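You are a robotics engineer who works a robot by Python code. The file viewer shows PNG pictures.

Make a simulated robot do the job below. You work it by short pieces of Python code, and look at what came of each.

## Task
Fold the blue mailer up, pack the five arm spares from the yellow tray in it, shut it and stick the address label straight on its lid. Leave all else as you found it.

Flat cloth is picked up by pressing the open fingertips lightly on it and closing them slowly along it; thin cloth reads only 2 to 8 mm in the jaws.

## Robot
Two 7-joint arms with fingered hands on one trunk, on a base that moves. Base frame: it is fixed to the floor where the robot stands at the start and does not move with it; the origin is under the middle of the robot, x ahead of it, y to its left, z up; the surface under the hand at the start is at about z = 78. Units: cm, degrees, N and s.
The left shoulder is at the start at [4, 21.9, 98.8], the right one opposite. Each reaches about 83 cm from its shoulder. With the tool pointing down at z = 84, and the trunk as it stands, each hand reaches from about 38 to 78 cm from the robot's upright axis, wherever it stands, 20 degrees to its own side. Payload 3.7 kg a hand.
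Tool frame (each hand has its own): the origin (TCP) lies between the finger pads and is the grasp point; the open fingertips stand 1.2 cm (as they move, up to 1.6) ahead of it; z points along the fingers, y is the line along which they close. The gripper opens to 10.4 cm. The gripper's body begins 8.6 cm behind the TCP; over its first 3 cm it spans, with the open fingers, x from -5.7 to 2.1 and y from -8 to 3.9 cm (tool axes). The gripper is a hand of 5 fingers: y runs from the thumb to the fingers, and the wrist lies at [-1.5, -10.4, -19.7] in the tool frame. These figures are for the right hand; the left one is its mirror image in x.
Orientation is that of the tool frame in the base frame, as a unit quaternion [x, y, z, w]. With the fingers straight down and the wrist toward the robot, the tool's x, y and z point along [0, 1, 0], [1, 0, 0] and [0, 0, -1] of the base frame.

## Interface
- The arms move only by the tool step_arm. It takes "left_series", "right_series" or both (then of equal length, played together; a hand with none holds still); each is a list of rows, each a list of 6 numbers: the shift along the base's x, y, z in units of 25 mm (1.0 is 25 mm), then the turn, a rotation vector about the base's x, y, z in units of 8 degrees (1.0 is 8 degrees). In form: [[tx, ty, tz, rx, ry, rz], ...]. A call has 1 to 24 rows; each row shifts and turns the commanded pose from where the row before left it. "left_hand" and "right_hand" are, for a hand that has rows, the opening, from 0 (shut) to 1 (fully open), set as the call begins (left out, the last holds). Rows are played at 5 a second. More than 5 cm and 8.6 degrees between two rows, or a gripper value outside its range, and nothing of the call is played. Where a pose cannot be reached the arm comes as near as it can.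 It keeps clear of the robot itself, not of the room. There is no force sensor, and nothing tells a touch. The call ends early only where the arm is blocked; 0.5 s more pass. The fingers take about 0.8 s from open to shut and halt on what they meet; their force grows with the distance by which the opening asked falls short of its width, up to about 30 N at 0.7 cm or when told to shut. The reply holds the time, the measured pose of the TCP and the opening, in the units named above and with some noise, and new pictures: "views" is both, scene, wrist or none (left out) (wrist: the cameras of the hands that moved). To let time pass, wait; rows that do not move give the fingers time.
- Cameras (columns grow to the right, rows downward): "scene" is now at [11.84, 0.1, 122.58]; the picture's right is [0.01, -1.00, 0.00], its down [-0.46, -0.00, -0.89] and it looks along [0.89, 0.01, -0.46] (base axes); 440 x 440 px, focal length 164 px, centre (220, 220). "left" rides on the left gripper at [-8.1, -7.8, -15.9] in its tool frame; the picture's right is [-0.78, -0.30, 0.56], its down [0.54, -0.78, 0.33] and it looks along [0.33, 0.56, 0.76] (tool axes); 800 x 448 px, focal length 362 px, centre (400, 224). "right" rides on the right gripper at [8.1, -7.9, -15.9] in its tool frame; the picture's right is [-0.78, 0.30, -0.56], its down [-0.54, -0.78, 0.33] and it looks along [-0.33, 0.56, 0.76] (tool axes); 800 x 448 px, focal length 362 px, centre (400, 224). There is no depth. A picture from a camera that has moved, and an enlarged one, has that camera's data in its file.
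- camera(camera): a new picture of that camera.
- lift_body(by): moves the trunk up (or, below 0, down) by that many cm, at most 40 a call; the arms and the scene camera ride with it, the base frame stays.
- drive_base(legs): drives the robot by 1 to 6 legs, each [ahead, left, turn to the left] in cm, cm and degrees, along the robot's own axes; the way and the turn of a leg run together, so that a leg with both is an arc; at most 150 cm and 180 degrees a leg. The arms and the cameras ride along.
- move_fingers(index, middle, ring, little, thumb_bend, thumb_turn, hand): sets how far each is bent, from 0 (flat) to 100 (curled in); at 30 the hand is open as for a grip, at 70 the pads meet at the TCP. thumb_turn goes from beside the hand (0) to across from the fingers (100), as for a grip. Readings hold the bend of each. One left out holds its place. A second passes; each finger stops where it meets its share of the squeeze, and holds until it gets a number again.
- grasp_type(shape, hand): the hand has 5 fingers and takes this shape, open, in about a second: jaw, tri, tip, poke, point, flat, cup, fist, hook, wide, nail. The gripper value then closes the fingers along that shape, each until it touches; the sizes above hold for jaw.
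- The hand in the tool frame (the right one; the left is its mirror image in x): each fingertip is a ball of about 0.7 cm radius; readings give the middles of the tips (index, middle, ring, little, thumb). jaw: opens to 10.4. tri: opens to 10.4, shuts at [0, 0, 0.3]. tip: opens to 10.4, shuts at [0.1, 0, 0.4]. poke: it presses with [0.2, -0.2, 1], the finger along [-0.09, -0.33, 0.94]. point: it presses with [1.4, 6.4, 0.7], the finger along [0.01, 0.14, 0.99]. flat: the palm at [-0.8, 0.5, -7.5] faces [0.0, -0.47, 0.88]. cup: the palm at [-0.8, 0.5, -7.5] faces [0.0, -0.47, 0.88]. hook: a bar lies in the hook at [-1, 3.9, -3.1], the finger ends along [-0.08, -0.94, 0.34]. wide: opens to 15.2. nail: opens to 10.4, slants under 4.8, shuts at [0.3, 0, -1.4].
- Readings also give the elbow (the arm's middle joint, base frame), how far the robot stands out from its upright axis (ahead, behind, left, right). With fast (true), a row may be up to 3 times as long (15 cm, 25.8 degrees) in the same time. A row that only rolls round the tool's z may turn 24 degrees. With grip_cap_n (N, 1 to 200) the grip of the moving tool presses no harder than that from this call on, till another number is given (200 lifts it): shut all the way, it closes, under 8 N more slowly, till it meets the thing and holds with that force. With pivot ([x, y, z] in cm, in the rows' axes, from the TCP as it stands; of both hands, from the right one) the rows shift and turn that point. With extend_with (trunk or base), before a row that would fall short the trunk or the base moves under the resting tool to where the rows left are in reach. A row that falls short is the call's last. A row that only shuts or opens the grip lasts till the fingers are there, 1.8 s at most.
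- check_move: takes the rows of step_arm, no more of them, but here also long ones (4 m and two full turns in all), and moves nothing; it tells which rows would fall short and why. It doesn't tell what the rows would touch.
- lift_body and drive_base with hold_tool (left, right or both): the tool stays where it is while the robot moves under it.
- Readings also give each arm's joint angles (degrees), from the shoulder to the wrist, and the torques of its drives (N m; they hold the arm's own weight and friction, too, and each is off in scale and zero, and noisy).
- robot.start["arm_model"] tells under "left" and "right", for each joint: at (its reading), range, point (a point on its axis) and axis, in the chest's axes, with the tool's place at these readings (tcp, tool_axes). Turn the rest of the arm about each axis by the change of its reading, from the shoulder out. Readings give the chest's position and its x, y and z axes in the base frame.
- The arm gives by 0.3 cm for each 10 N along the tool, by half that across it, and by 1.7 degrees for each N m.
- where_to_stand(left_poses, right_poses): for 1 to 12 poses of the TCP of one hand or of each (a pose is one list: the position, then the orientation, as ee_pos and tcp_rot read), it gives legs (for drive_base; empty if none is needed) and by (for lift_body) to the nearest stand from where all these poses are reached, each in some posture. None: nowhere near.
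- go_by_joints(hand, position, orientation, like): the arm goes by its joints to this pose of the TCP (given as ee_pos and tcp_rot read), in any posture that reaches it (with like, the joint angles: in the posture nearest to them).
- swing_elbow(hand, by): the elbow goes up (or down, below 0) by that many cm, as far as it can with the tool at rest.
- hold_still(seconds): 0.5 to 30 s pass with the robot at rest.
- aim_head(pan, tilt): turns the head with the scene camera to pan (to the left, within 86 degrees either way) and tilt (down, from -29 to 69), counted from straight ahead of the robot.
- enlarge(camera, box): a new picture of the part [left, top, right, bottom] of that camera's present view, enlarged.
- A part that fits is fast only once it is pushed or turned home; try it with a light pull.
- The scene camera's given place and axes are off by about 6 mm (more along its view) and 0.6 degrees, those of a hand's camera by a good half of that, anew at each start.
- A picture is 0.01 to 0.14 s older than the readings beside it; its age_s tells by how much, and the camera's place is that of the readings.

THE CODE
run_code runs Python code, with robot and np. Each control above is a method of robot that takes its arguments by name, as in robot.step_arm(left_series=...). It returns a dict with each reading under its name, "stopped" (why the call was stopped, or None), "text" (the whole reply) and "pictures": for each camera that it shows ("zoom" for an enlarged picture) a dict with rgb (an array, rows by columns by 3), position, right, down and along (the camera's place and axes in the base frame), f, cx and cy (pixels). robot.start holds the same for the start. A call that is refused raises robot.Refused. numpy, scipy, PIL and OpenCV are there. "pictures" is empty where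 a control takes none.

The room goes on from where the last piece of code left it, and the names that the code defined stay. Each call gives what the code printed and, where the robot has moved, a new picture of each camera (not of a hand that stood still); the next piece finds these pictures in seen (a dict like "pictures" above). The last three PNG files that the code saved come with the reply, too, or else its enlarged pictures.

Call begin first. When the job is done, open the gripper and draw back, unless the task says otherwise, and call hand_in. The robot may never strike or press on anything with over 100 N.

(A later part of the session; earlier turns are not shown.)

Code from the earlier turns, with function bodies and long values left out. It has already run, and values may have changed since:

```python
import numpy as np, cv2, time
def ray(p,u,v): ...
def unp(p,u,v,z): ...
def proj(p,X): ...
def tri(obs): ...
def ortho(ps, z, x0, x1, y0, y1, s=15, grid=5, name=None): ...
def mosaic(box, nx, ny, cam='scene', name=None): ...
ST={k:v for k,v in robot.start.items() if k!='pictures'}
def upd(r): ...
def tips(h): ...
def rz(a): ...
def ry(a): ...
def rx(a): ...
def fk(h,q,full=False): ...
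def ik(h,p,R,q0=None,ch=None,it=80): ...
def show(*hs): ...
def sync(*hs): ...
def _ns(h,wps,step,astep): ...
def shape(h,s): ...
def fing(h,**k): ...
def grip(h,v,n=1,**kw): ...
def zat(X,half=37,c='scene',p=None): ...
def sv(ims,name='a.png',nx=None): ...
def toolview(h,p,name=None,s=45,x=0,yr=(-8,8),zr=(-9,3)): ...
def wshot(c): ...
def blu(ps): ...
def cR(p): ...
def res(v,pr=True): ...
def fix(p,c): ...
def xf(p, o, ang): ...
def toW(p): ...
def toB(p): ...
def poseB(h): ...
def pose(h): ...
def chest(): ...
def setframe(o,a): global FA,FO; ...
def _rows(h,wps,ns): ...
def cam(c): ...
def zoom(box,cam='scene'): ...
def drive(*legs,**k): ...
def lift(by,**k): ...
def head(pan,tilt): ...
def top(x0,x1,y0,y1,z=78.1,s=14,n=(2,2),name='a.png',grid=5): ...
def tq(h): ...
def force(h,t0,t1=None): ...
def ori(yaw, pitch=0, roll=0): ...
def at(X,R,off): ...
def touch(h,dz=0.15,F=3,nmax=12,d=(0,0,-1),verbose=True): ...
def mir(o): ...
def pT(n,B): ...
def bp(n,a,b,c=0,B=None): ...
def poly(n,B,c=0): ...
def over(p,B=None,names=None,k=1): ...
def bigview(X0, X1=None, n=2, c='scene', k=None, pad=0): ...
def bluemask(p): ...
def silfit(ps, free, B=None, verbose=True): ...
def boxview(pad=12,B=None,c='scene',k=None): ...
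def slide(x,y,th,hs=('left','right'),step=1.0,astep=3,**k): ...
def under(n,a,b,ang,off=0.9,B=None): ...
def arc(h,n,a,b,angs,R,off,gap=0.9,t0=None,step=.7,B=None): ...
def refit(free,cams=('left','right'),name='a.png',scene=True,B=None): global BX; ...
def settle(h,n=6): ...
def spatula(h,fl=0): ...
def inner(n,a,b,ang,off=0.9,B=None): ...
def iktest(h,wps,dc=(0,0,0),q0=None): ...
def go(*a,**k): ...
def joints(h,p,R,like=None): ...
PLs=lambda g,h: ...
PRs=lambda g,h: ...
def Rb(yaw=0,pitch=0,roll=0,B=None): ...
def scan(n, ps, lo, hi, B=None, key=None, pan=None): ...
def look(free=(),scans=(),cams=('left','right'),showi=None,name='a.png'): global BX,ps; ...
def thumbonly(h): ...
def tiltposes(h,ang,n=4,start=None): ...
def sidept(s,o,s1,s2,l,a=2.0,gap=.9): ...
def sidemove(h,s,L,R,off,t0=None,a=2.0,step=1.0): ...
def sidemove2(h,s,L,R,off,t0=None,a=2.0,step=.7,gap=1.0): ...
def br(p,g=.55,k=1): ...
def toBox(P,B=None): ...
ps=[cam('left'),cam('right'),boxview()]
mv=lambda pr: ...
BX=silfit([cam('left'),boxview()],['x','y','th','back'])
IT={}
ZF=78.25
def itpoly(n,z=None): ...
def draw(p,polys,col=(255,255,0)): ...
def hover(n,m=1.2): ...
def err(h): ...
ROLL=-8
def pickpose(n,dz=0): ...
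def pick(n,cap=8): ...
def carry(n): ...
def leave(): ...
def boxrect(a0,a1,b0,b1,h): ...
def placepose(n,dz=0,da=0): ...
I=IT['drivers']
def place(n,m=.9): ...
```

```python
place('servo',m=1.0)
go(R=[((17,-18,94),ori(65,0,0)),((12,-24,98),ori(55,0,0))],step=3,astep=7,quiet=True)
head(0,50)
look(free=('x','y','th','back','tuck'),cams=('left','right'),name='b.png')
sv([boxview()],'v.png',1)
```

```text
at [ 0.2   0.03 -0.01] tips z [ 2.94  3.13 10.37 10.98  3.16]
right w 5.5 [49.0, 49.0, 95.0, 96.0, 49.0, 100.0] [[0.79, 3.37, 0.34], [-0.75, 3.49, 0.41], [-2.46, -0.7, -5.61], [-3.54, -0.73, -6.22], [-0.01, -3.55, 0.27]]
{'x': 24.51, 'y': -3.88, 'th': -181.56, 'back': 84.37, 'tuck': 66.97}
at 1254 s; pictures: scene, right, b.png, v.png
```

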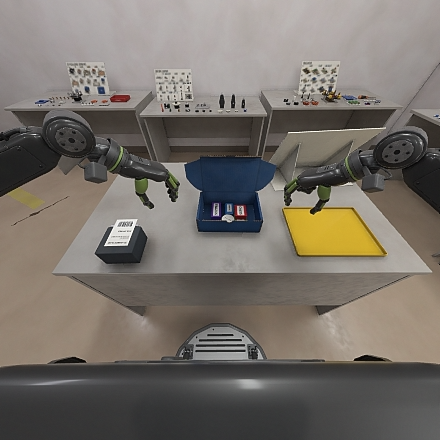

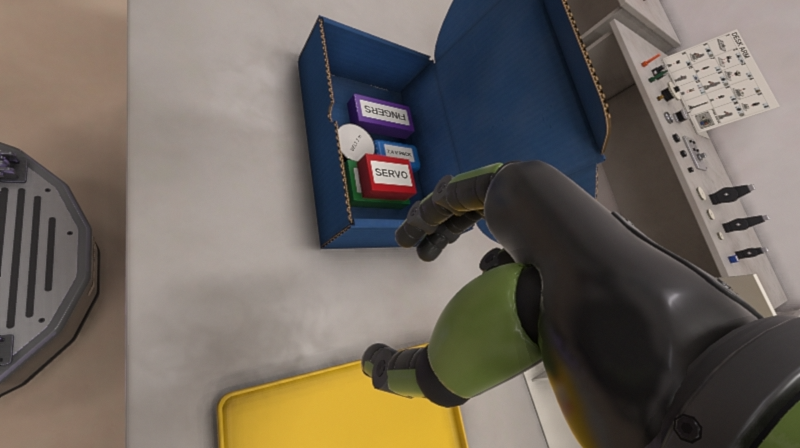

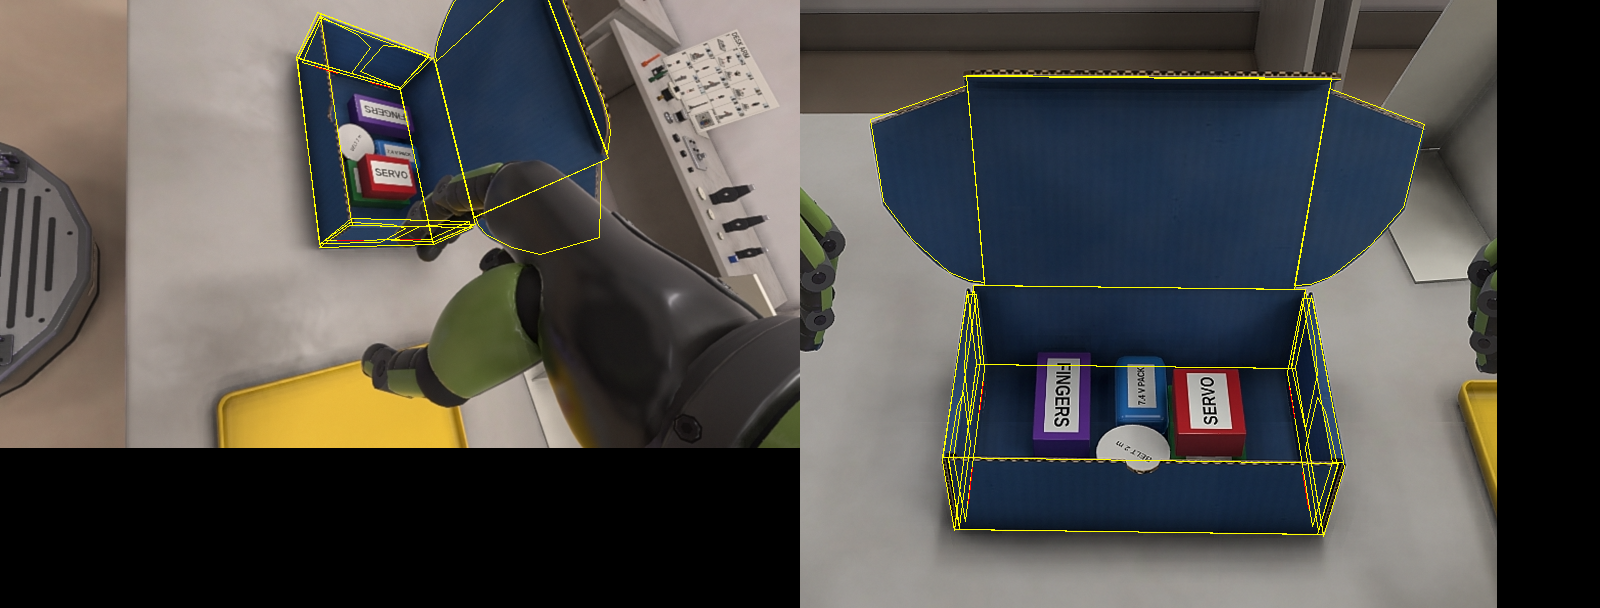

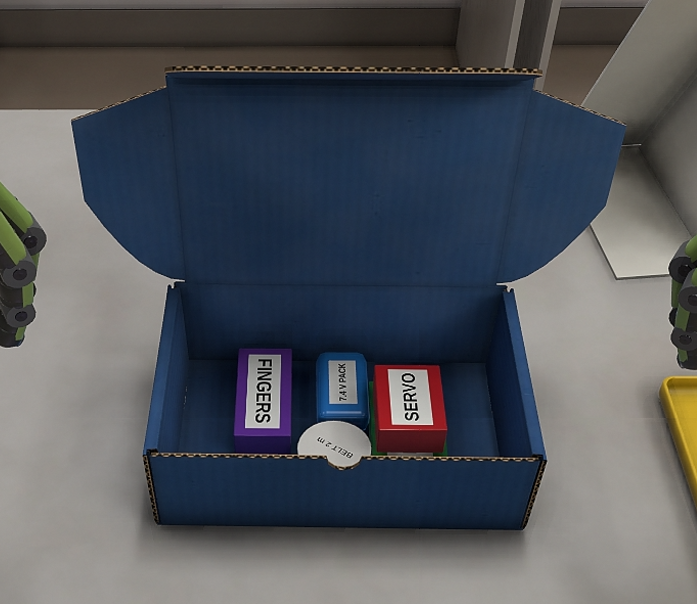

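```python
SG={'right':1,'left':-1}
def lidaxes(h,B=None):
    o=bp('lid',-15.2,SG[h]*11.2,0,B);es=bp('lid',-16.2,SG[h]*11.2,0,B)-o;eu=bp('lid',-15.2,SG[h]*12.2,0,B)-o;ev=bp('lid',-15.2,SG[h]*11.2,1,B)-o
    return o,eu,ev,es
def dustpose(h,u,v,th,s=9.6,dp=0,B=None):
    o,eu,ev,es=lidaxes(h,B);t=np.radians(th)
    z=-np.sin(t)*eu-np.cos(t)*ev;y=np.cos(t)*eu-np.sin(t)*ev
    z=z*np.cos(np.radians(dp))-es*np.sin(np.radians(dp))
    R=np.c_[np.cross(y,z),y,z]
    return at(o+u*eu+v*ev+s*es,R,[-1.1*SG[h],5.9,.4])
def dustT(ph):
    th=np.interp(ph,[0,40,60,100],[24,27,31,40]);p=np.radians(ph);t=np.radians(th);lag=np.interp(ph,[0,30,90],[0,.5,0])
    if ph<=90-th:
        T=6.4*np.array([np.cos(p),np.sin(p)])+.82*np.array([np.cos(t),-np.sin(t)])-1.3*np.array([np.sin(t),np.cos(t)])
    else:
        r=5.1-.85*np.radians(ph-(90-th));T=r*np.array([np.cos(p),np.sin(p)])+.85*np.array([np.sin(p),-np.cos(p)])
    return T[0],T[1]-lag,th
for ph in(0,20,40,55,65,90,120):print(ph,np.round(dustT(ph),2))
for dp in(0,20):
  for h in('left','right'):
    print(h,dp);iktest(h,[dustpose(h,12,12,35,12,dp),dustpose(h,10,-1.6,24,9.6,dp)]+[dustpose(h,*dustT(ph),dp=dp) for ph in(0,60,120)])
```

```text
0 [ 6.62 -1.52 24.  ]
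20 [ 6.19  0.33 25.5 ]
40 [ 5.04  2.17 27.  ]
55 [ 3.73  3.42 30.  ]
65 [ 2.88  3.96 32.12]
90 [ 0.85  4.54 37.75]
120 [-1.29  3.94 40.  ]
left 0
  e 0.00 [ 27  39 -39 132 -17 -69 147] elb [-17.  41.  88.] wr [ -3.  18. 101.]
  e 0.00 [ 40  18 -44  95 -30 -63 151] elb [-9. 30. 88.] wr [11. 11. 97.]
  e 0.00 [ 41  13 -45  93 -33 -65 152] elb [-8. 28. 87.] wr [11.  8. 97.]
  e 0.01 [ 36  16 -47 107 -31 -68 148] elb [-11.  29.  86.] wr [ 5.  7. 97.]
  e 0.00 [ 36  17 -49 108 -26 -62 147] elb [-10.  30.  86.] wr [ 5.  7. 98.]
right 0
  e 0.00 [ 10  35 -14 135  -9 -60 132] elb [-23. -40.  85.] wr [ -4. -24. 101.]
  e 0.00 [ 29  16 -23 101 -29 -55 136] elb [-13. -30.  84.] wr [ 10. -18.  97.]
  e 0.00 [ 30  12 -26  99 -34 -57 137] elb [-12. -28.  84.] wr [ 10. -15.  97.]
  e 0.01 [ 23  15 -27 113 -29 -59 133] elb [-16. -29.  82.] wr [  4. -14.  97.]
  e 0.00 [ 24  16 -30 114 -22 -55 131] elb [-15. -30.  82.] wr [  4. -14.  98.]
left 20
  e 0.00 [ 64  50 -66 132  13 -85 151] elb [-10.  45. 101.] wr [ -1.  18. 107.]
  e 0.00 [ 67  28 -70  95   4 -80 152] elb [-3. 35. 99.] wr [ 13.  10. 104.]
  e 0.00 [ 68  23 -71  92   3 -83 152] elb [-2. 32. 99.] wr [ 13.   7. 104.]
  e 0.00 [ 66  26 -72 107   4 -87 152] elb [-3. 34. 99.] wr [  7.   7. 104.]
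  e 0.00 [ 66  25 -72 108   6 -80 150] elb [-2. 34. 99.] wr [  6.   6. 104.]
right 20
  e 0.00 [ 41  57 -39 135  14 -81 139] elb [-16. -48.  97.] wr [ -2. -24. 107.]
  e 0.00 [ 52  33 -48 100  -1 -78 137] elb [ -7. -38.  94.] wr [ 12. -18. 104.]
  e 0.00 [ 53  28 -50  99  -4 -81 138] elb [ -6. -35.  94.] wr [ 12. -14. 104.]
  e 0.00 [ 49  31 -50 113  -2 -85 137] elb [ -7. -37.  93.] wr [  6. -14. 104.]
  e 0.00 [ 49  31 -51 114   2 -79 135] elb [ -7. -37.  93.] wr [  6. -13. 104.]
at 1254 s; pictures: none, as the robot has not moved
```

```python
def dustpose(h,u,v,th,s=10.6,dp=15,B=None):
    o,eu,ev,es=lidaxes(h,B);t=np.radians(th)
    z=-np.sin(t)*eu-np.cos(t)*ev;y=np.cos(t)*eu-np.sin(t)*ev
    z=z*np.cos(np.radians(dp))-es*np.sin(np.radians(dp))
    R=np.c_[np.cross(y,z),y,z]
    return at(o+u*eu+v*ev+s*es,R,[.6*SG[h],5.9,.3])
def dustT(ph):
    th=np.interp(ph,[0,40,60,100],[24,27,31,40]);p=np.radians(ph);t=np.radians(th);lag=np.interp(ph,[0,30,90],[0,.5,0])
    if ph<=90-th:
        T=6.4*np.array([np.cos(p),np.sin(p)])+.82*np.array([np.cos(t),-np.sin(t)])-1.5*np.array([np.sin(t),np.cos(t)])
    else:
        r=5.0-.7*np.radians(ph-(90-th));T=r*np.array([np.cos(p),np.sin(p)])+.85*np.array([np.sin(p),-np.cos(p)])
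    return T[0],T[1]-lag,th
shape('right','jaw');shape('left','jaw');grip('left',1,2,grip_cap_n=200);grip('right',1,2,grip_cap_n=200)
for h in('left','right'):fing(h,thumb_bend=55)
go(L=dustpose('left',13,14,40,13),R=dustpose('right',13,14,40,13),step=2,astep=6)
show()
sv([boxview(pad=25)],'v.png',1)
```

```text
right jaw [32.0, 30.0, 36.0, 42.0, 33.0, 98.0] [[0.58, 5.63, 0.41], [-1.11, 5.89, 0.4], [-2.68, 5.06, 0.17], [-4.4, 4.57, -1.46], [-0.04, -5.95, 0.26]]
left jaw [32.0, 30.0, 30.0, 32.0, 30.0, 97.0] [[-0.62, 5.82, 0.31], [1.23, 5.92, 0.42], [2.77, 5.92, 0.01], [4.22, 5.56, -1.78], [0.05, -5.99, 0.22]]
left w 10.09 [31.0, 30.0, 30.0, 33.0, 30.0, 97.0] [[-0.61, 5.88, 0.25], [1.23, 5.92, 0.42], [2.77, 5.92, 0.01], [4.24, 5.41, -1.84], [0.05, -5.99, 0.22]]
right w 10.3 [32.0, 30.0, 30.0, 30.0, 33.0, 98.0] [[0.59, 5.52, 0.38], [-1.11, 5.89, 0.4], [-2.75, 5.9, 0.03], [-4.3, 5.63, -1.85], [-0.04, -5.95, 0.26]]
left [31.0, 30.0, 30.0, 33.0, 55.0, 97.0] [[-0.61, 5.88, 0.25], [1.23, 5.92, 0.42], [2.77, 5.92, 0.01], [4.23, 5.48, -1.79], [-0.49, -2.81, 0.33]]
right [32.0, 30.0, 30.0, 30.0, 55.0, 97.0] [[0.59, 5.52, 0.38], [-1.11, 5.89, 0.4], [-2.75, 5.9, 0.03], [-4.3, 5.63, -1.85], [0.52, -2.83, 0.36]]
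left at [16.58 16.31 99.87] err [-0.27  0.01  0.24] aerr [ 0.3  0.3 -0.2] w 7.18
right at [ 15.76 -23.46  99.53] err [-0.01  0.15 -0.1 ] aerr [0.  0.  0.2] w 6.82
left p [16.58 16.31 99.87] z [ 0.69 -0.64 -0.34] y [ 0.66  0.75 -0.06] w 7.18 q [ 52  61 -64 140   4 -73 156] elb [28.83, 37.89, 102.48]
right p [ 15.76 -23.46  99.53] z [ 0.72  0.6  -0.33] y [ 0.62 -0.78 -0.06] w 6.82 q [ 33  74 -46 140   4 -62 157] elb [11.96, -61.62, 104.37]
at 1265 s; pictures: scene, right, left, v.png
```

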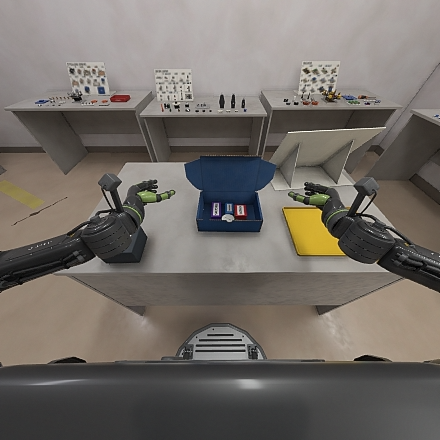

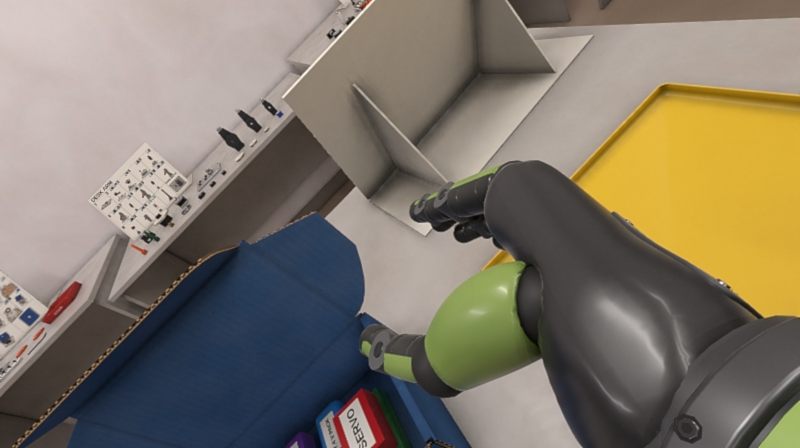

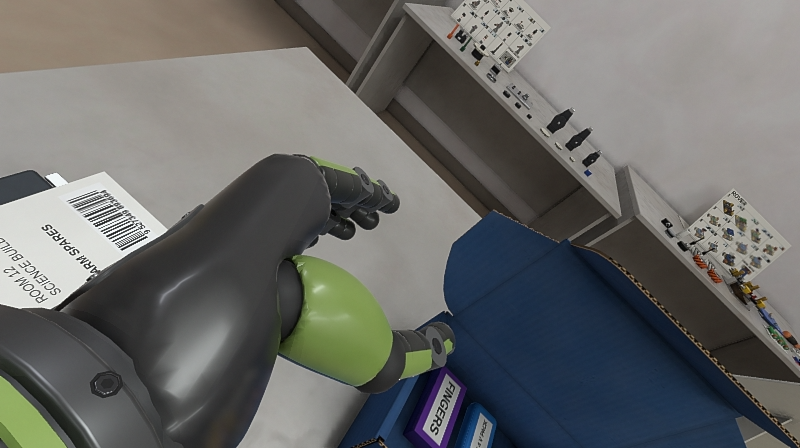

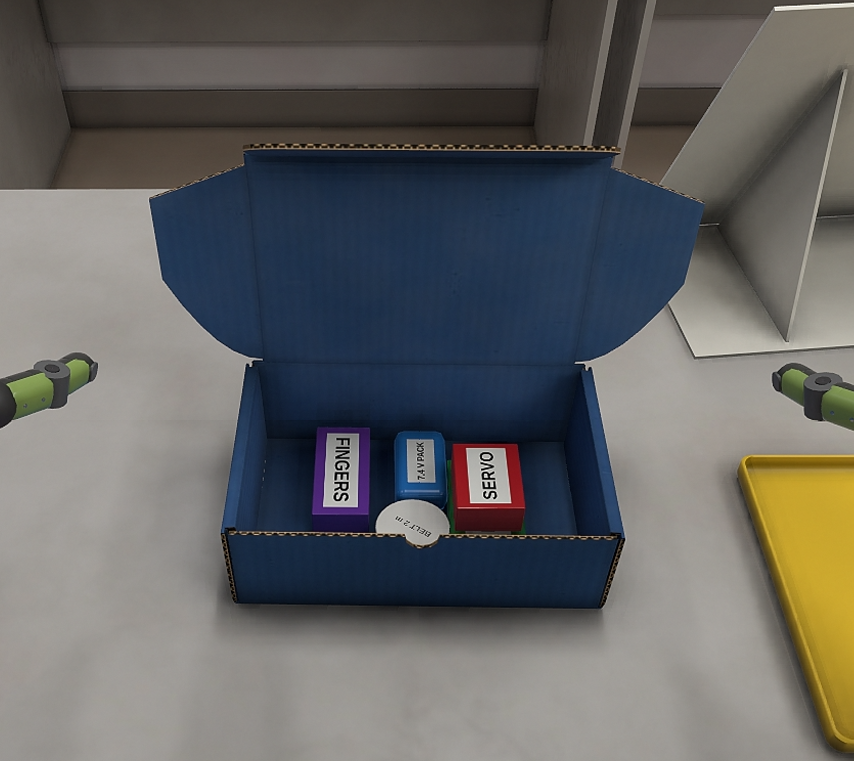

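```python
fing('right',index=30)
go(L=[dustpose('left',10.5,5,28,11),dustpose('left',8.5,-1.7,24)],R=[dustpose('right',10.5,5,28,11),dustpose('right',8.5,-1.7,24)],step=1.5,astep=5)
look(free=('x','y','th','back','lid','dustP','dustM'),name='b.png',showi=[0,1]);sv([over(ps[2])],'v.png',1)
for h in('left','right'):
    o,eu,ev,es=lidaxes(h);print(h,[np.round([(t-o)@eu,(t-o)@ev,(t-o)@es],2) for t in tips(h)])
```

```text
right [32.0, 30.0, 30.0, 30.0, 55.0, 97.0] [[0.59, 5.52, 0.38], [-1.11, 5.89, 0.4], [-2.75, 5.9, 0.03], [-4.3, 5.63, -1.85], [0.52, -2.83, 0.36]]
left at [33.39 10.4  95.61] err [-0.02  0.02  0.04] aerr [ 0.1  0.4 -0.1] w 7.18
right at [ 32.71 -18.51  95.5 ] err [ 0.09  0.08 -0.07] aerr [-0.1  0.1  0.3] w 6.97
{'x': 24.44, 'y': -3.87, 'th': -181.86, 'back': 82.96, 'lid': 0.2, 'dustP': 1.2, 'dustM': 3.43}
left [array([ 8.57, -1.2 , 10.68]), array([ 8.74, -0.96,  8.85]), array([ 9.17, -0.22,  7.45]), array([9.7, 1.9, 6.5]), array([ 0.6 ,  2.26, 10.48])]
right [array([ 8.13, -1.45, 10.56]), array([ 8.49, -1.3 ,  8.92]), array([ 8.83, -0.62,  7.42]), array([9.51, 1.48, 6.37]), array([ 0.39,  2.  , 10.41])]
at 1269 s; pictures: scene, right, left, b.png, v.png
```

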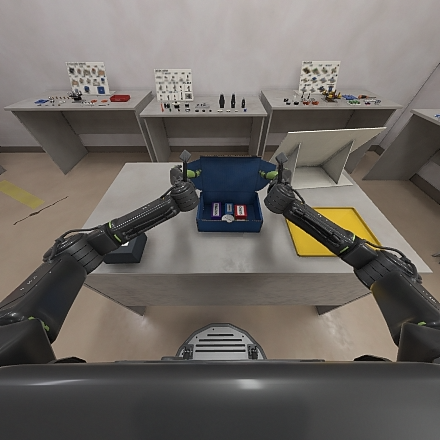

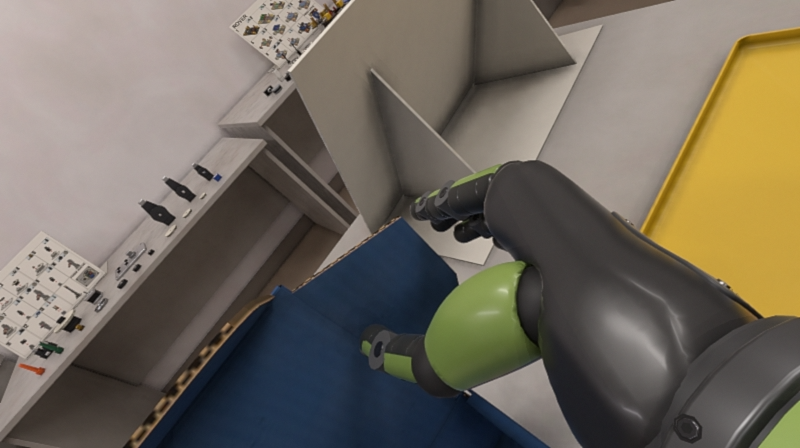

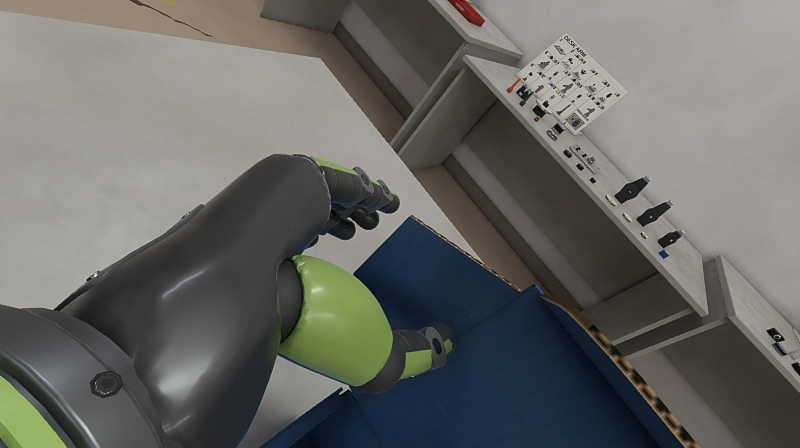

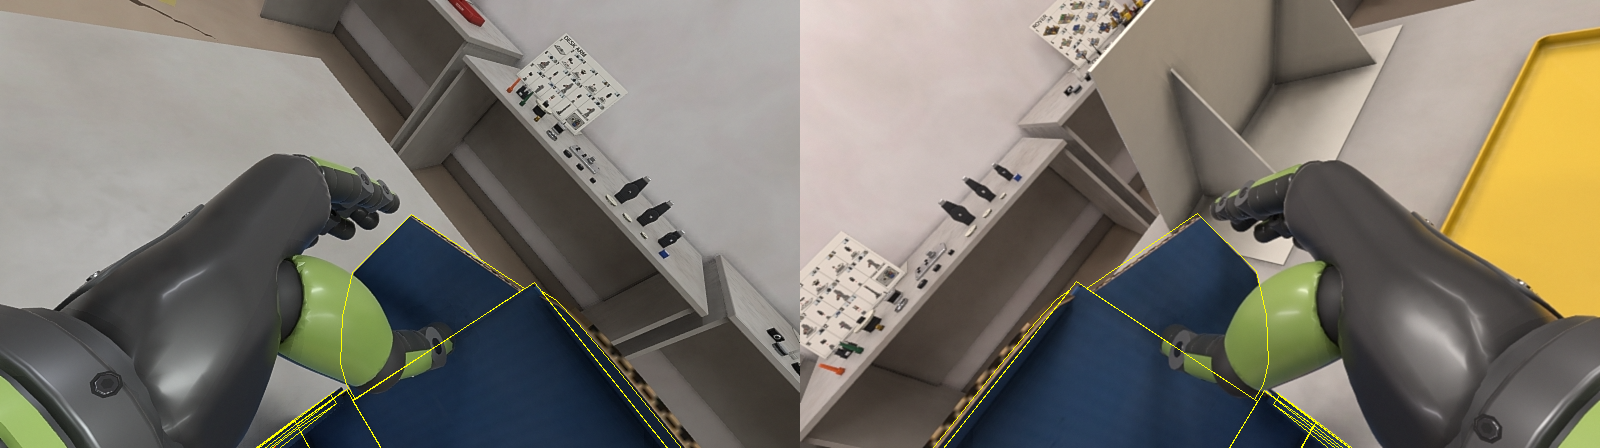

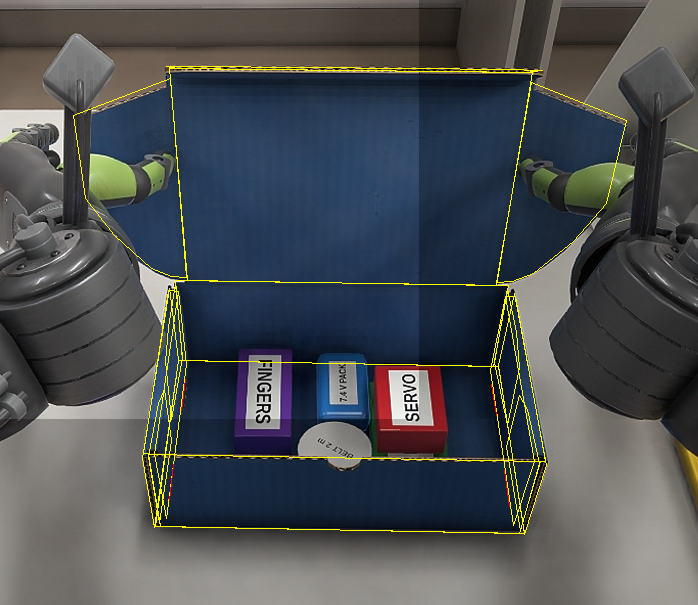

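```python
BX.update(dustP=0,dustM=0,back=83.6,lid=0)
B0=dict(BX)
IO={h:np.array(ST[h+'_fingertips'][0]) for h in SG}
def dustpose(h,u,v,th,s=10.6,dp=15,B=None):
    o,eu,ev,es=lidaxes(h,B or B0);t=np.radians(th)
    z=-np.sin(t)*eu-np.cos(t)*ev;y=np.cos(t)*eu-np.sin(t)*ev
    z=z*np.cos(np.radians(dp))-es*np.sin(np.radians(dp))
    R=np.c_[np.cross(y,z),y,z]
    return at(o+u*eu+v*ev+s*es,R,IO[h])
def dustgo(phs,step=.6):
    for ph in phs:
        T=dustT(ph);ok=go(L=dustpose('left',*T),R=dustpose('right',*T),step=step,astep=3,quiet=True)
        print(ph,'FL',force('left',T0['left']).round(1),'FR',force('right',T0['right']).round(1),err('left'),err('right'),ST['left_bend'][:3],ST['right_bend'][:3])
        if not ok:break
go(L=dustpose('left',7.2,-1.8,24),R=dustpose('right',7.2,-1.8,24),step=.8,quiet=True)
T0={h:tq(h) for h in SG}
dustgo([0,10,20,30,45])
sv([over(boxview(B=B0),dict(B0,dustP=45,dustM=45))],'v.png',1)
```

```text
0 FL [-1.3  2.8  0. ] FR [-2.9 -2.3 -0.9] [-0.17  0.13  0.12] [ 0.01  0.01 -0.  ] [28.0, 30.0, 30.0] [27.0, 30.0, 30.0]
10 FL [-2.7  4.2  0.3] FR [-4.6 -3.8  0.7] [-0.24  0.22  0.16] [-0.02 -0.06 -0.1 ] [28.0, 30.0, 30.0] [27.0, 30.0, 30.0]
20 FL [-1.1  7.5 -0.1] FR [-1.2 -8.9  0.2] [-0.09  0.39  0.03] [ 0.09 -0.26 -0.25] [25.0, 30.0, 30.0] [31.0, 30.0, 30.0]
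30 FL [-0.6  6.8  0.7] FR [ 0.1 -7.6 -1.1] [-0.11  0.5   0.07] [ 0.25 -0.27 -0.13] [25.0, 30.0, 30.0] [26.0, 30.0, 30.0]
45 FL [-0.6  3.3  1.6] FR [-3.  -3.6  1.2] [-0.25  0.28  0.15] [ 0.28 -0.06 -0.12] [28.0, 30.0, 30.0] [29.0, 30.0, 30.0]
at 1275 s; pictures: scene, right, left, v.png
```

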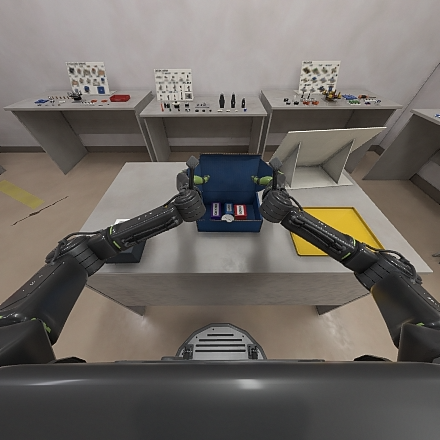

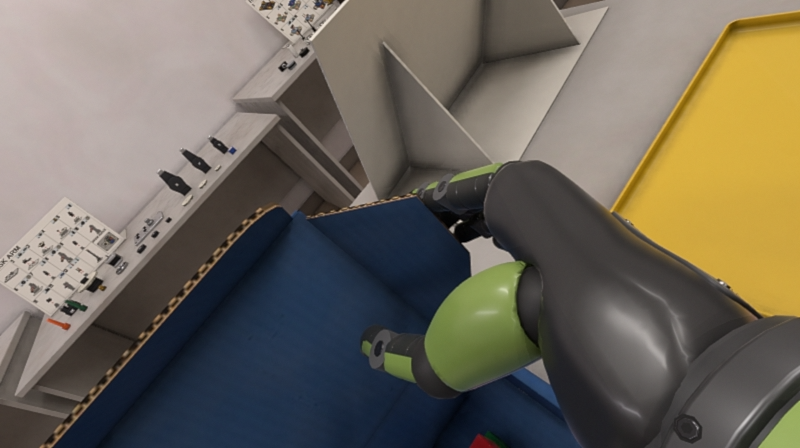

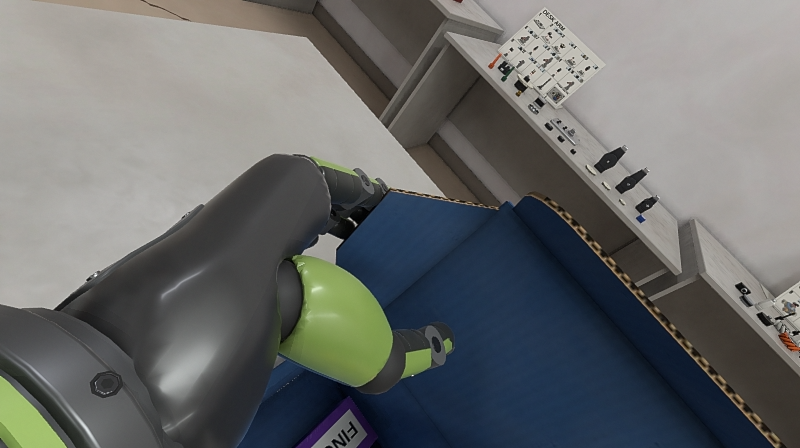

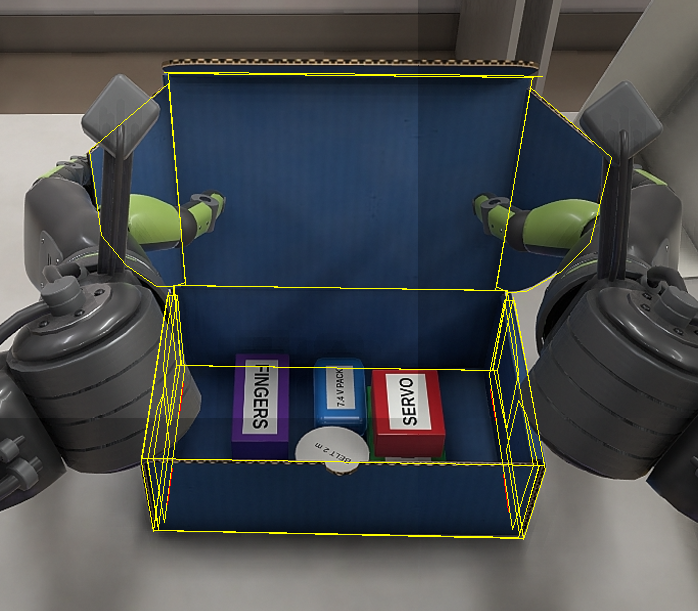

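```python
dustgo([55,65,77,88,100])
BX.update(dustP=100,dustM=100)
look(free=('x','y','th','back','lid'),scans=[('dustP',70,125),('dustM',70,125)],name='b.png',showi=[0,1]);sv([over(ps[2])],'v.png',1);print(BX)
```

```text
55 FL [0.1 3.2 1.5] FR [-0.5 -2.5 -0.2] [-0.22  0.15  0.32] [ 0.13 -0.07 -0.23] [28.0, 30.0, 30.0] [32.0, 30.0, 30.0]
65 FL [-0.2  1.8  1.1] FR [-1.  -3.2  0.7] [-0.05  0.09  0.08] [ 0.27 -0.01 -0.17] [29.0, 30.0, 30.0] [32.0, 30.0, 30.0]
77 FL [0.6 1.6 0.2] FR [-2.2 -3.4  1.3] [-0.11  0.02  0.24] [ 0.06 -0.12 -0.09] [29.0, 30.0, 30.0] [32.0, 30.0, 30.0]
88 FL [1.1 2.7 1.3] FR [-2.6 -4.1  1.6] [-0.13  0.03  0.12] [ 0.2  -0.1  -0.12] [29.0, 30.0, 30.0] [31.0, 30.0, 30.0]
100 FL [0.  3.1 1.5] FR [-0.1 -2.8  1.7] [-0.15  0.08  0.22] [ 0.03 -0.13 -0.28] [28.0, 30.0, 30.0] [31.0, 30.0, 30.0]
{'x': 24.09, 'y': -3.85, 'th': -180.57, 'back': 82.87, 'lid': -1.5}
scan dustP 96.5 score 6.23 median 0.58
scan dustM 95.5 score 7.72 median 0.29
{'x': 24.09, 'y': -3.85, 'th': -180.57, 'z': 78.15, 'tuck': 66.97, 'front': 91.5, 'back': 82.87, 'lid': -1.5, 'feP': 90, 'beP': 90, 'outP': 90, 'strP': 90, 'innP': 90, 'feM': 90, 'beM': 90, 'outM': 90, 'strM': 90, 'innM': 90, 'dustP': 96.5, 'dustM': 95.5}
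at 1279 s; pictures: scene, right, left, b.png, v.png
```

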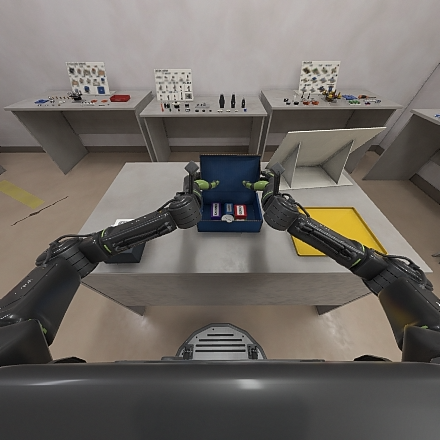

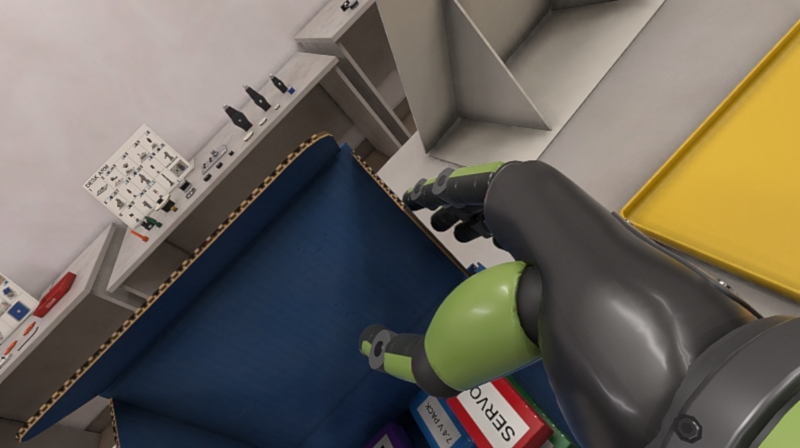

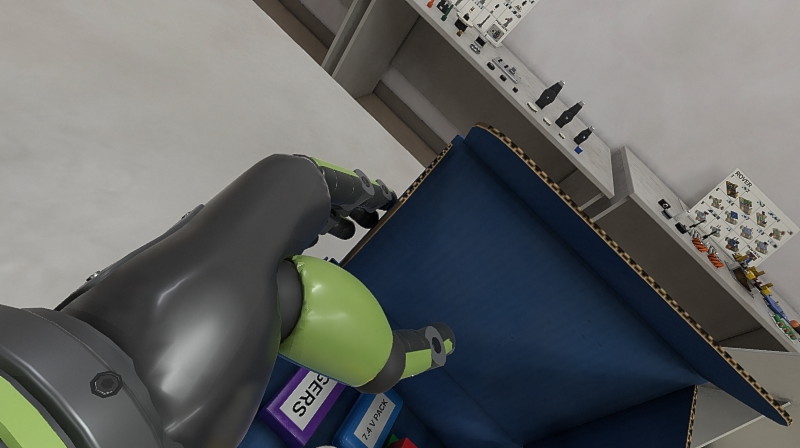

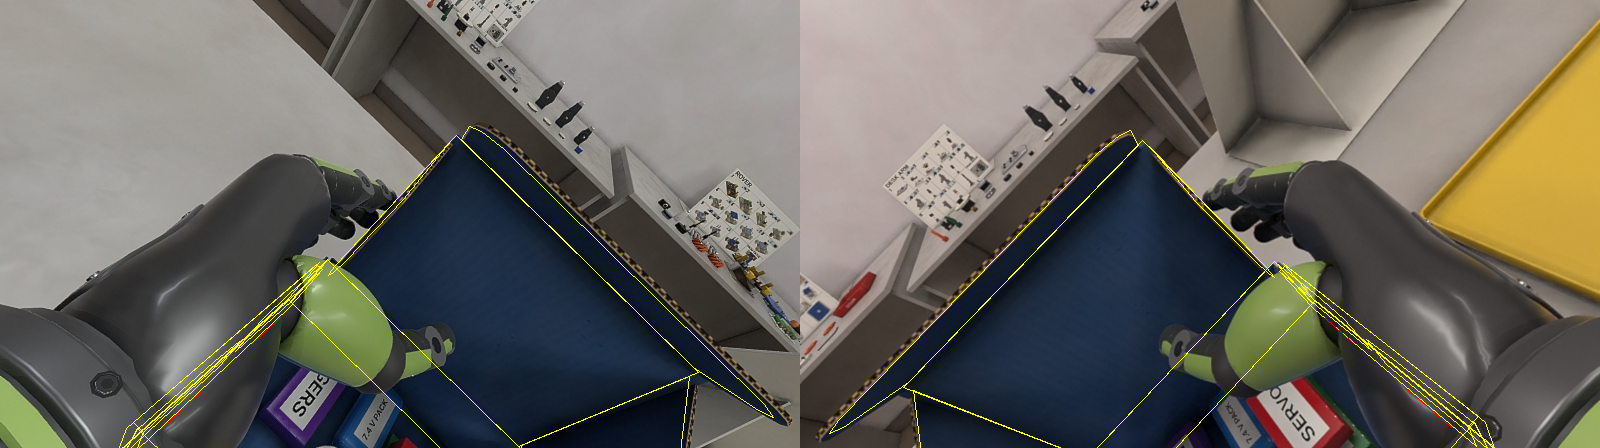

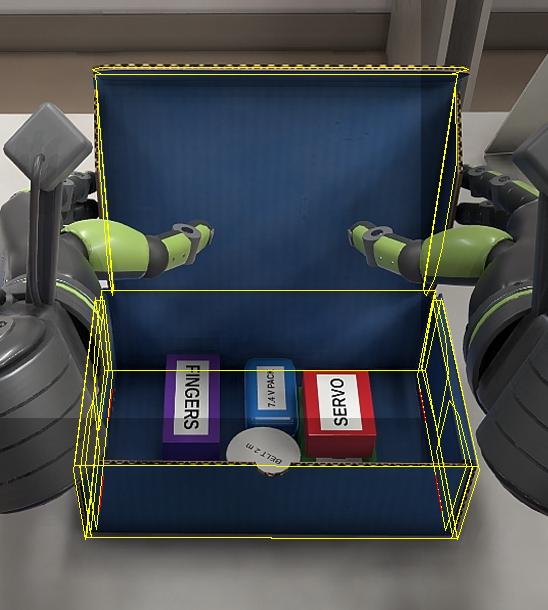

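```python
dustgo([108,116,123])
BX.update(dustP=118,dustM=118)
look(free=('x','y','th','back','lid'),scans=[('dustP',90,140),('dustM',90,140)],name='b.png',showi=[0,1])
upd(robot.hold_still(seconds=1))
dustgo([108,92,78,66],step=1.0)
BX.update(dustP=88,dustM=88)
look(free=('x','y','th','back','lid'),scans=[('dustP',60,120),('dustM',60,120)],name='c.png',showi=[0,1]);sv([over(ps[2])],'v.png',1)
```

```text
108 FL [-0.7  3.4  0.6] FR [-1.6 -3.9  1.4] [-0.08  0.06  0.12] [-0.03 -0.11 -0.16] [28.0, 30.0, 30.0] [31.0, 30.0, 30.0]
116 FL [-0.3  3.1  1. ] FR [-2.9 -4.1  1.7] [-0.15  0.06  0.23] [ 0.12 -0.03 -0.12] [28.0, 30.0, 30.0] [31.0, 30.0, 30.0]
123 FL [-2.9  5.   1.7] FR [-2.4 -4.5  1.8] [-0.17  0.24  0.2 ] [ 0.06 -0.2  -0.25] [28.0, 30.0, 30.0] [31.0, 30.0, 30.0]
{'x': 24.33, 'y': -4.06, 'th': -180.76, 'back': 85.02, 'lid': -4.79}
scan dustP 119.5 score 12.17 median 0.6
scan dustM 116.0 score 13.06 median 0.74
108 FL [0.1 1.6 1.2] FR [-0.5 -2.1  1.4] [-0.17  0.16  0.14] [ 0.11  0.04 -0.23] [29.0, 30.0, 30.0] [32.0, 30.0, 30.0]
92 FL [-0.1  1.   1.4] FR [-2.1 -1.   2.2] [-0.2   0.25  0.21] [ 0.01  0.04 -0.15] [30.0, 30.0, 30.0] [33.0, 30.0, 30.0]
78 FL [ 1.7 -0.6  1. ] FR [-1.  -0.7  2.2] [-0.4   0.12  0.08] [ 0.16  0.02 -0.09] [30.0, 30.0, 30.0] [33.0, 30.0, 30.0]
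66 FL [ 1.3 -0.4  0.9] FR [1.3 0.1 1.3] [-0.33  0.09  0.28] [ 0.19 -0.1  -0.1 ] [30.0, 30.0, 30.0] [33.0, 30.0, 30.0]
{'x': 24.19, 'y': -3.82, 'th': -181.04, 'back': 87.07, 'lid': -6.47}
scan dustP 83.0 score 4.88 median 0.2
scan dustM 81.0 score 4.07 median 0.16
at 1285 s; pictures: scene, right, left, b.png, c.png, v.png
```

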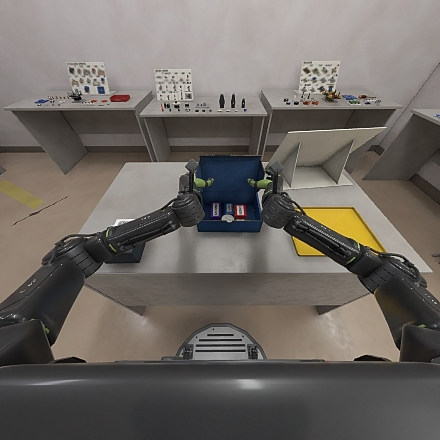

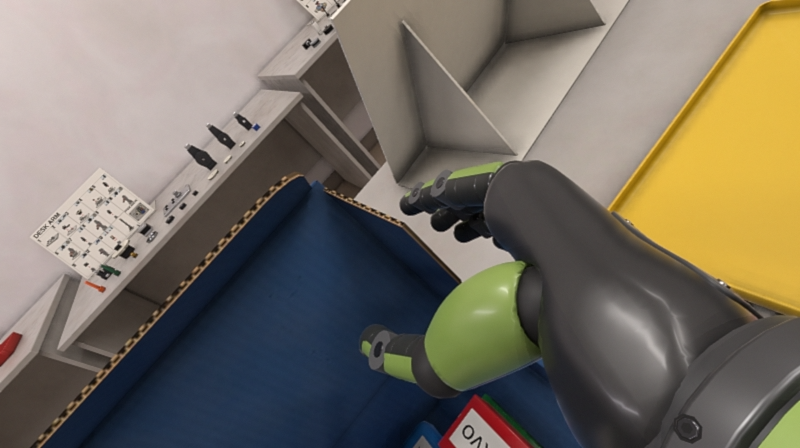

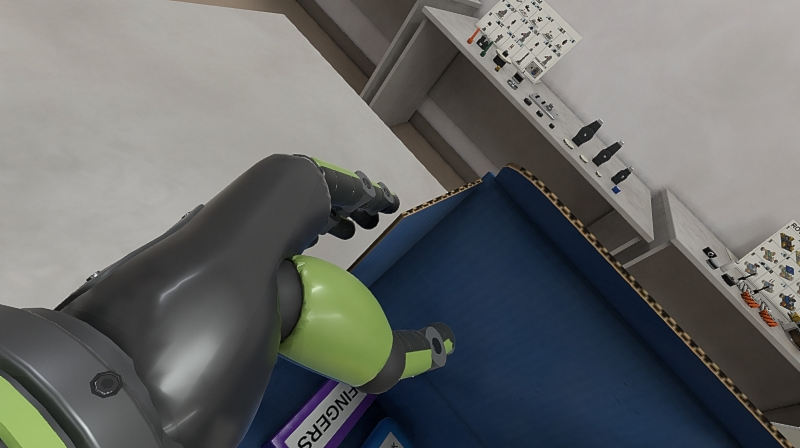

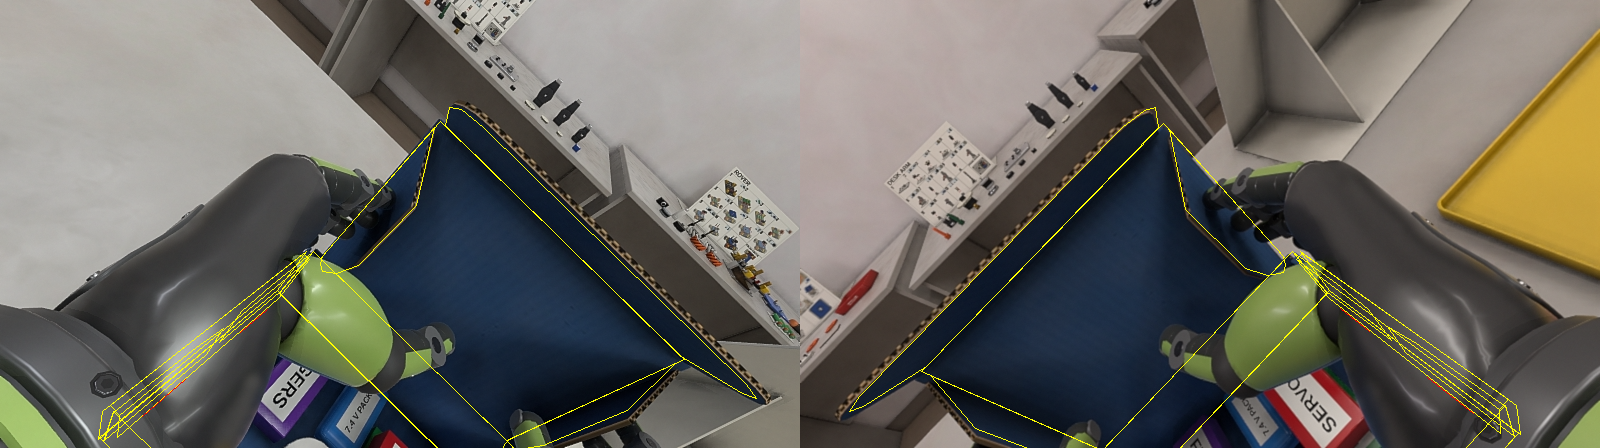

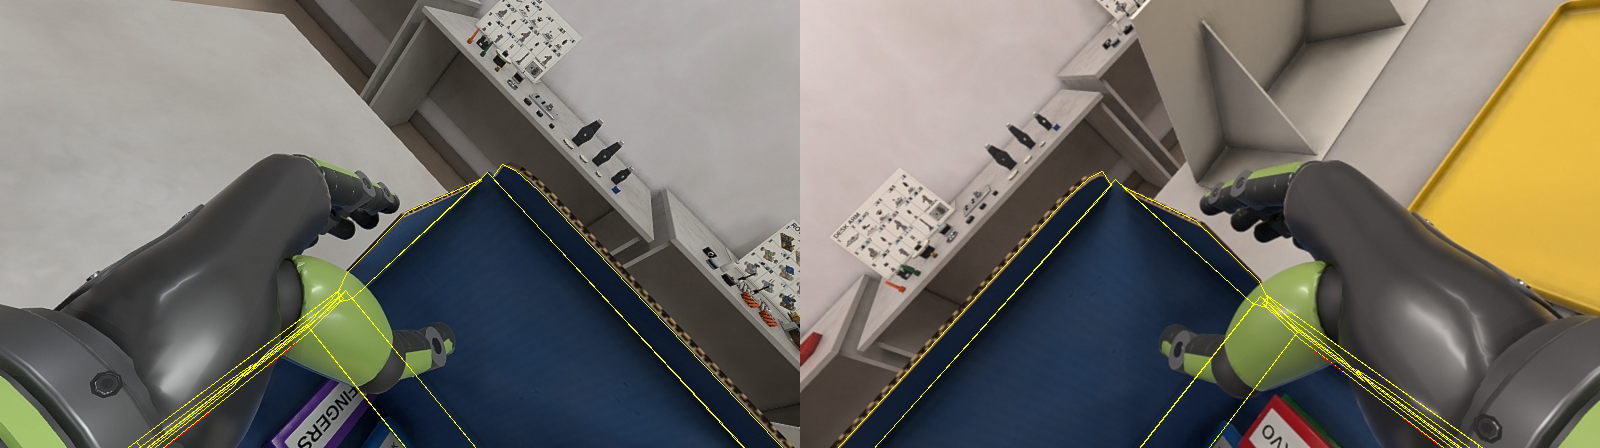

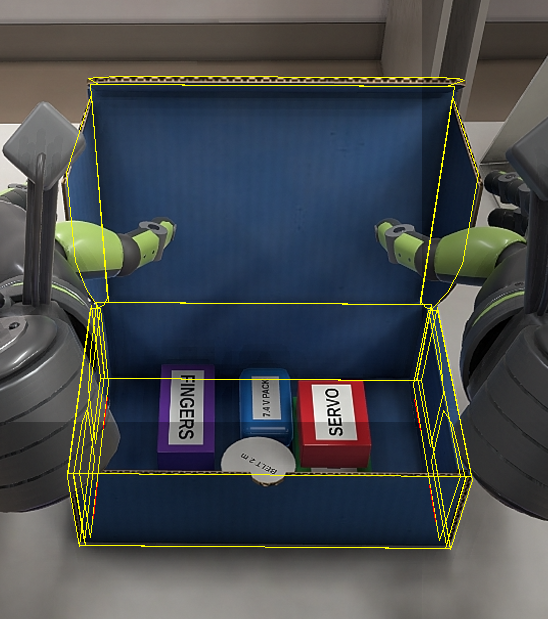

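```python
B0=dict(BX,lid=-5.5)
dustgo([80,95,108,120,129],step=.8)
BX.update(dustP=125,dustM=125)
look(free=('x','y','th','back','lid'),scans=[('dustP',90,145),('dustM',90,145)],name='b.png',showi=[0,1])
upd(robot.hold_still(seconds=1))
dustgo([112,96,80,66],step=1.0)
upd(robot.hold_still(seconds=3))
BX.update(dustP=88,dustM=88)
look(free=('x','y','th','back','lid'),scans=[('dustP',60,120),('dustM',60,120)],name='c.png',showi=[0,1]);sv([ps[2]],'v.png',1)
```

```text
80 FL [-2.1  1.9  1.8] FR [-1.9 -0.9  1.6] [-0.16  0.05  0.18] [ 0.08 -0.01 -0.28] [30.0, 30.0, 30.0] [33.0, 30.0, 30.0]
95 FL [1.3 0.3 0.8] FR [-1.1 -1.4  1.5] [-0.05  0.06  0.07] [ 0.22  0.11 -0.21] [30.0, 30.0, 30.0] [32.0, 30.0, 30.0]
108 FL [-2.   2.3  1.6] FR [-4.  -3.8  1.8] [-0.15  0.16  0.01] [ 0.23 -0.08 -0.05] [29.0, 30.0, 30.0] [32.0, 30.0, 30.0]
120 FL [-2.4  4.2  2.1] FR [-2.3 -4.8  1.9] [-0.19  0.11  0.2 ] [ 0.2  -0.14 -0.15] [29.0, 30.0, 30.0] [31.0, 30.0, 30.0]
129 FL [-1.   3.4  1.9] FR [-2.4 -5.4  2.2] [-0.15  0.24  0.24] [ 0.2  -0.08 -0.01] [28.0, 30.0, 30.0] [30.0, 30.0, 30.0]
{'x': 24.41, 'y': -4.02, 'th': -180.66, 'back': 87.49, 'lid': -8.56}
scan dustP 128.5 score 8.8 median 0.9
scan dustM 119.0 score 11.76 median 0.44
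112 FL [-1.1  2.   1.9] FR [-3.3 -2.7  1.6] [-0.26  0.06 -0.06] [ 0.13  0.09 -0.14] [29.0, 30.0, 30.0] [32.0, 30.0, 30.0]
96 FL [-0.3  0.6  1.4] FR [ 0.1 -0.9  1.2] [-0.17  0.14  0.02] [ 0.2   0.1  -0.19] [30.0, 30.0, 30.0] [33.0, 30.0, 30.0]
80 FL [-1.4  1.2  1.3] FR [-3.3 -1.   2.8] [-0.11  0.14 -0.01] [ 0.22  0.11 -0.17] [30.0, 30.0, 30.0] [33.0, 30.0, 30.0]
66 FL [-0.6  0.7  1.4] FR [-3.1 -1.3  1.4] [-0.18  0.11  0.19] [ 0.28  0.15 -0.17] [30.0, 30.0, 30.0] [33.0, 30.0, 30.0]
{'x': 24.37, 'y': -3.75, 'th': -181.1, 'back': 89.24, 'lid': -9.17}
scan dustP 91.0 score 9.5 median 0.15
scan dustM 88.5 score 6.13 median 0.17
at 1297 s; pictures: scene, left, b.png, c.png, v.png
```

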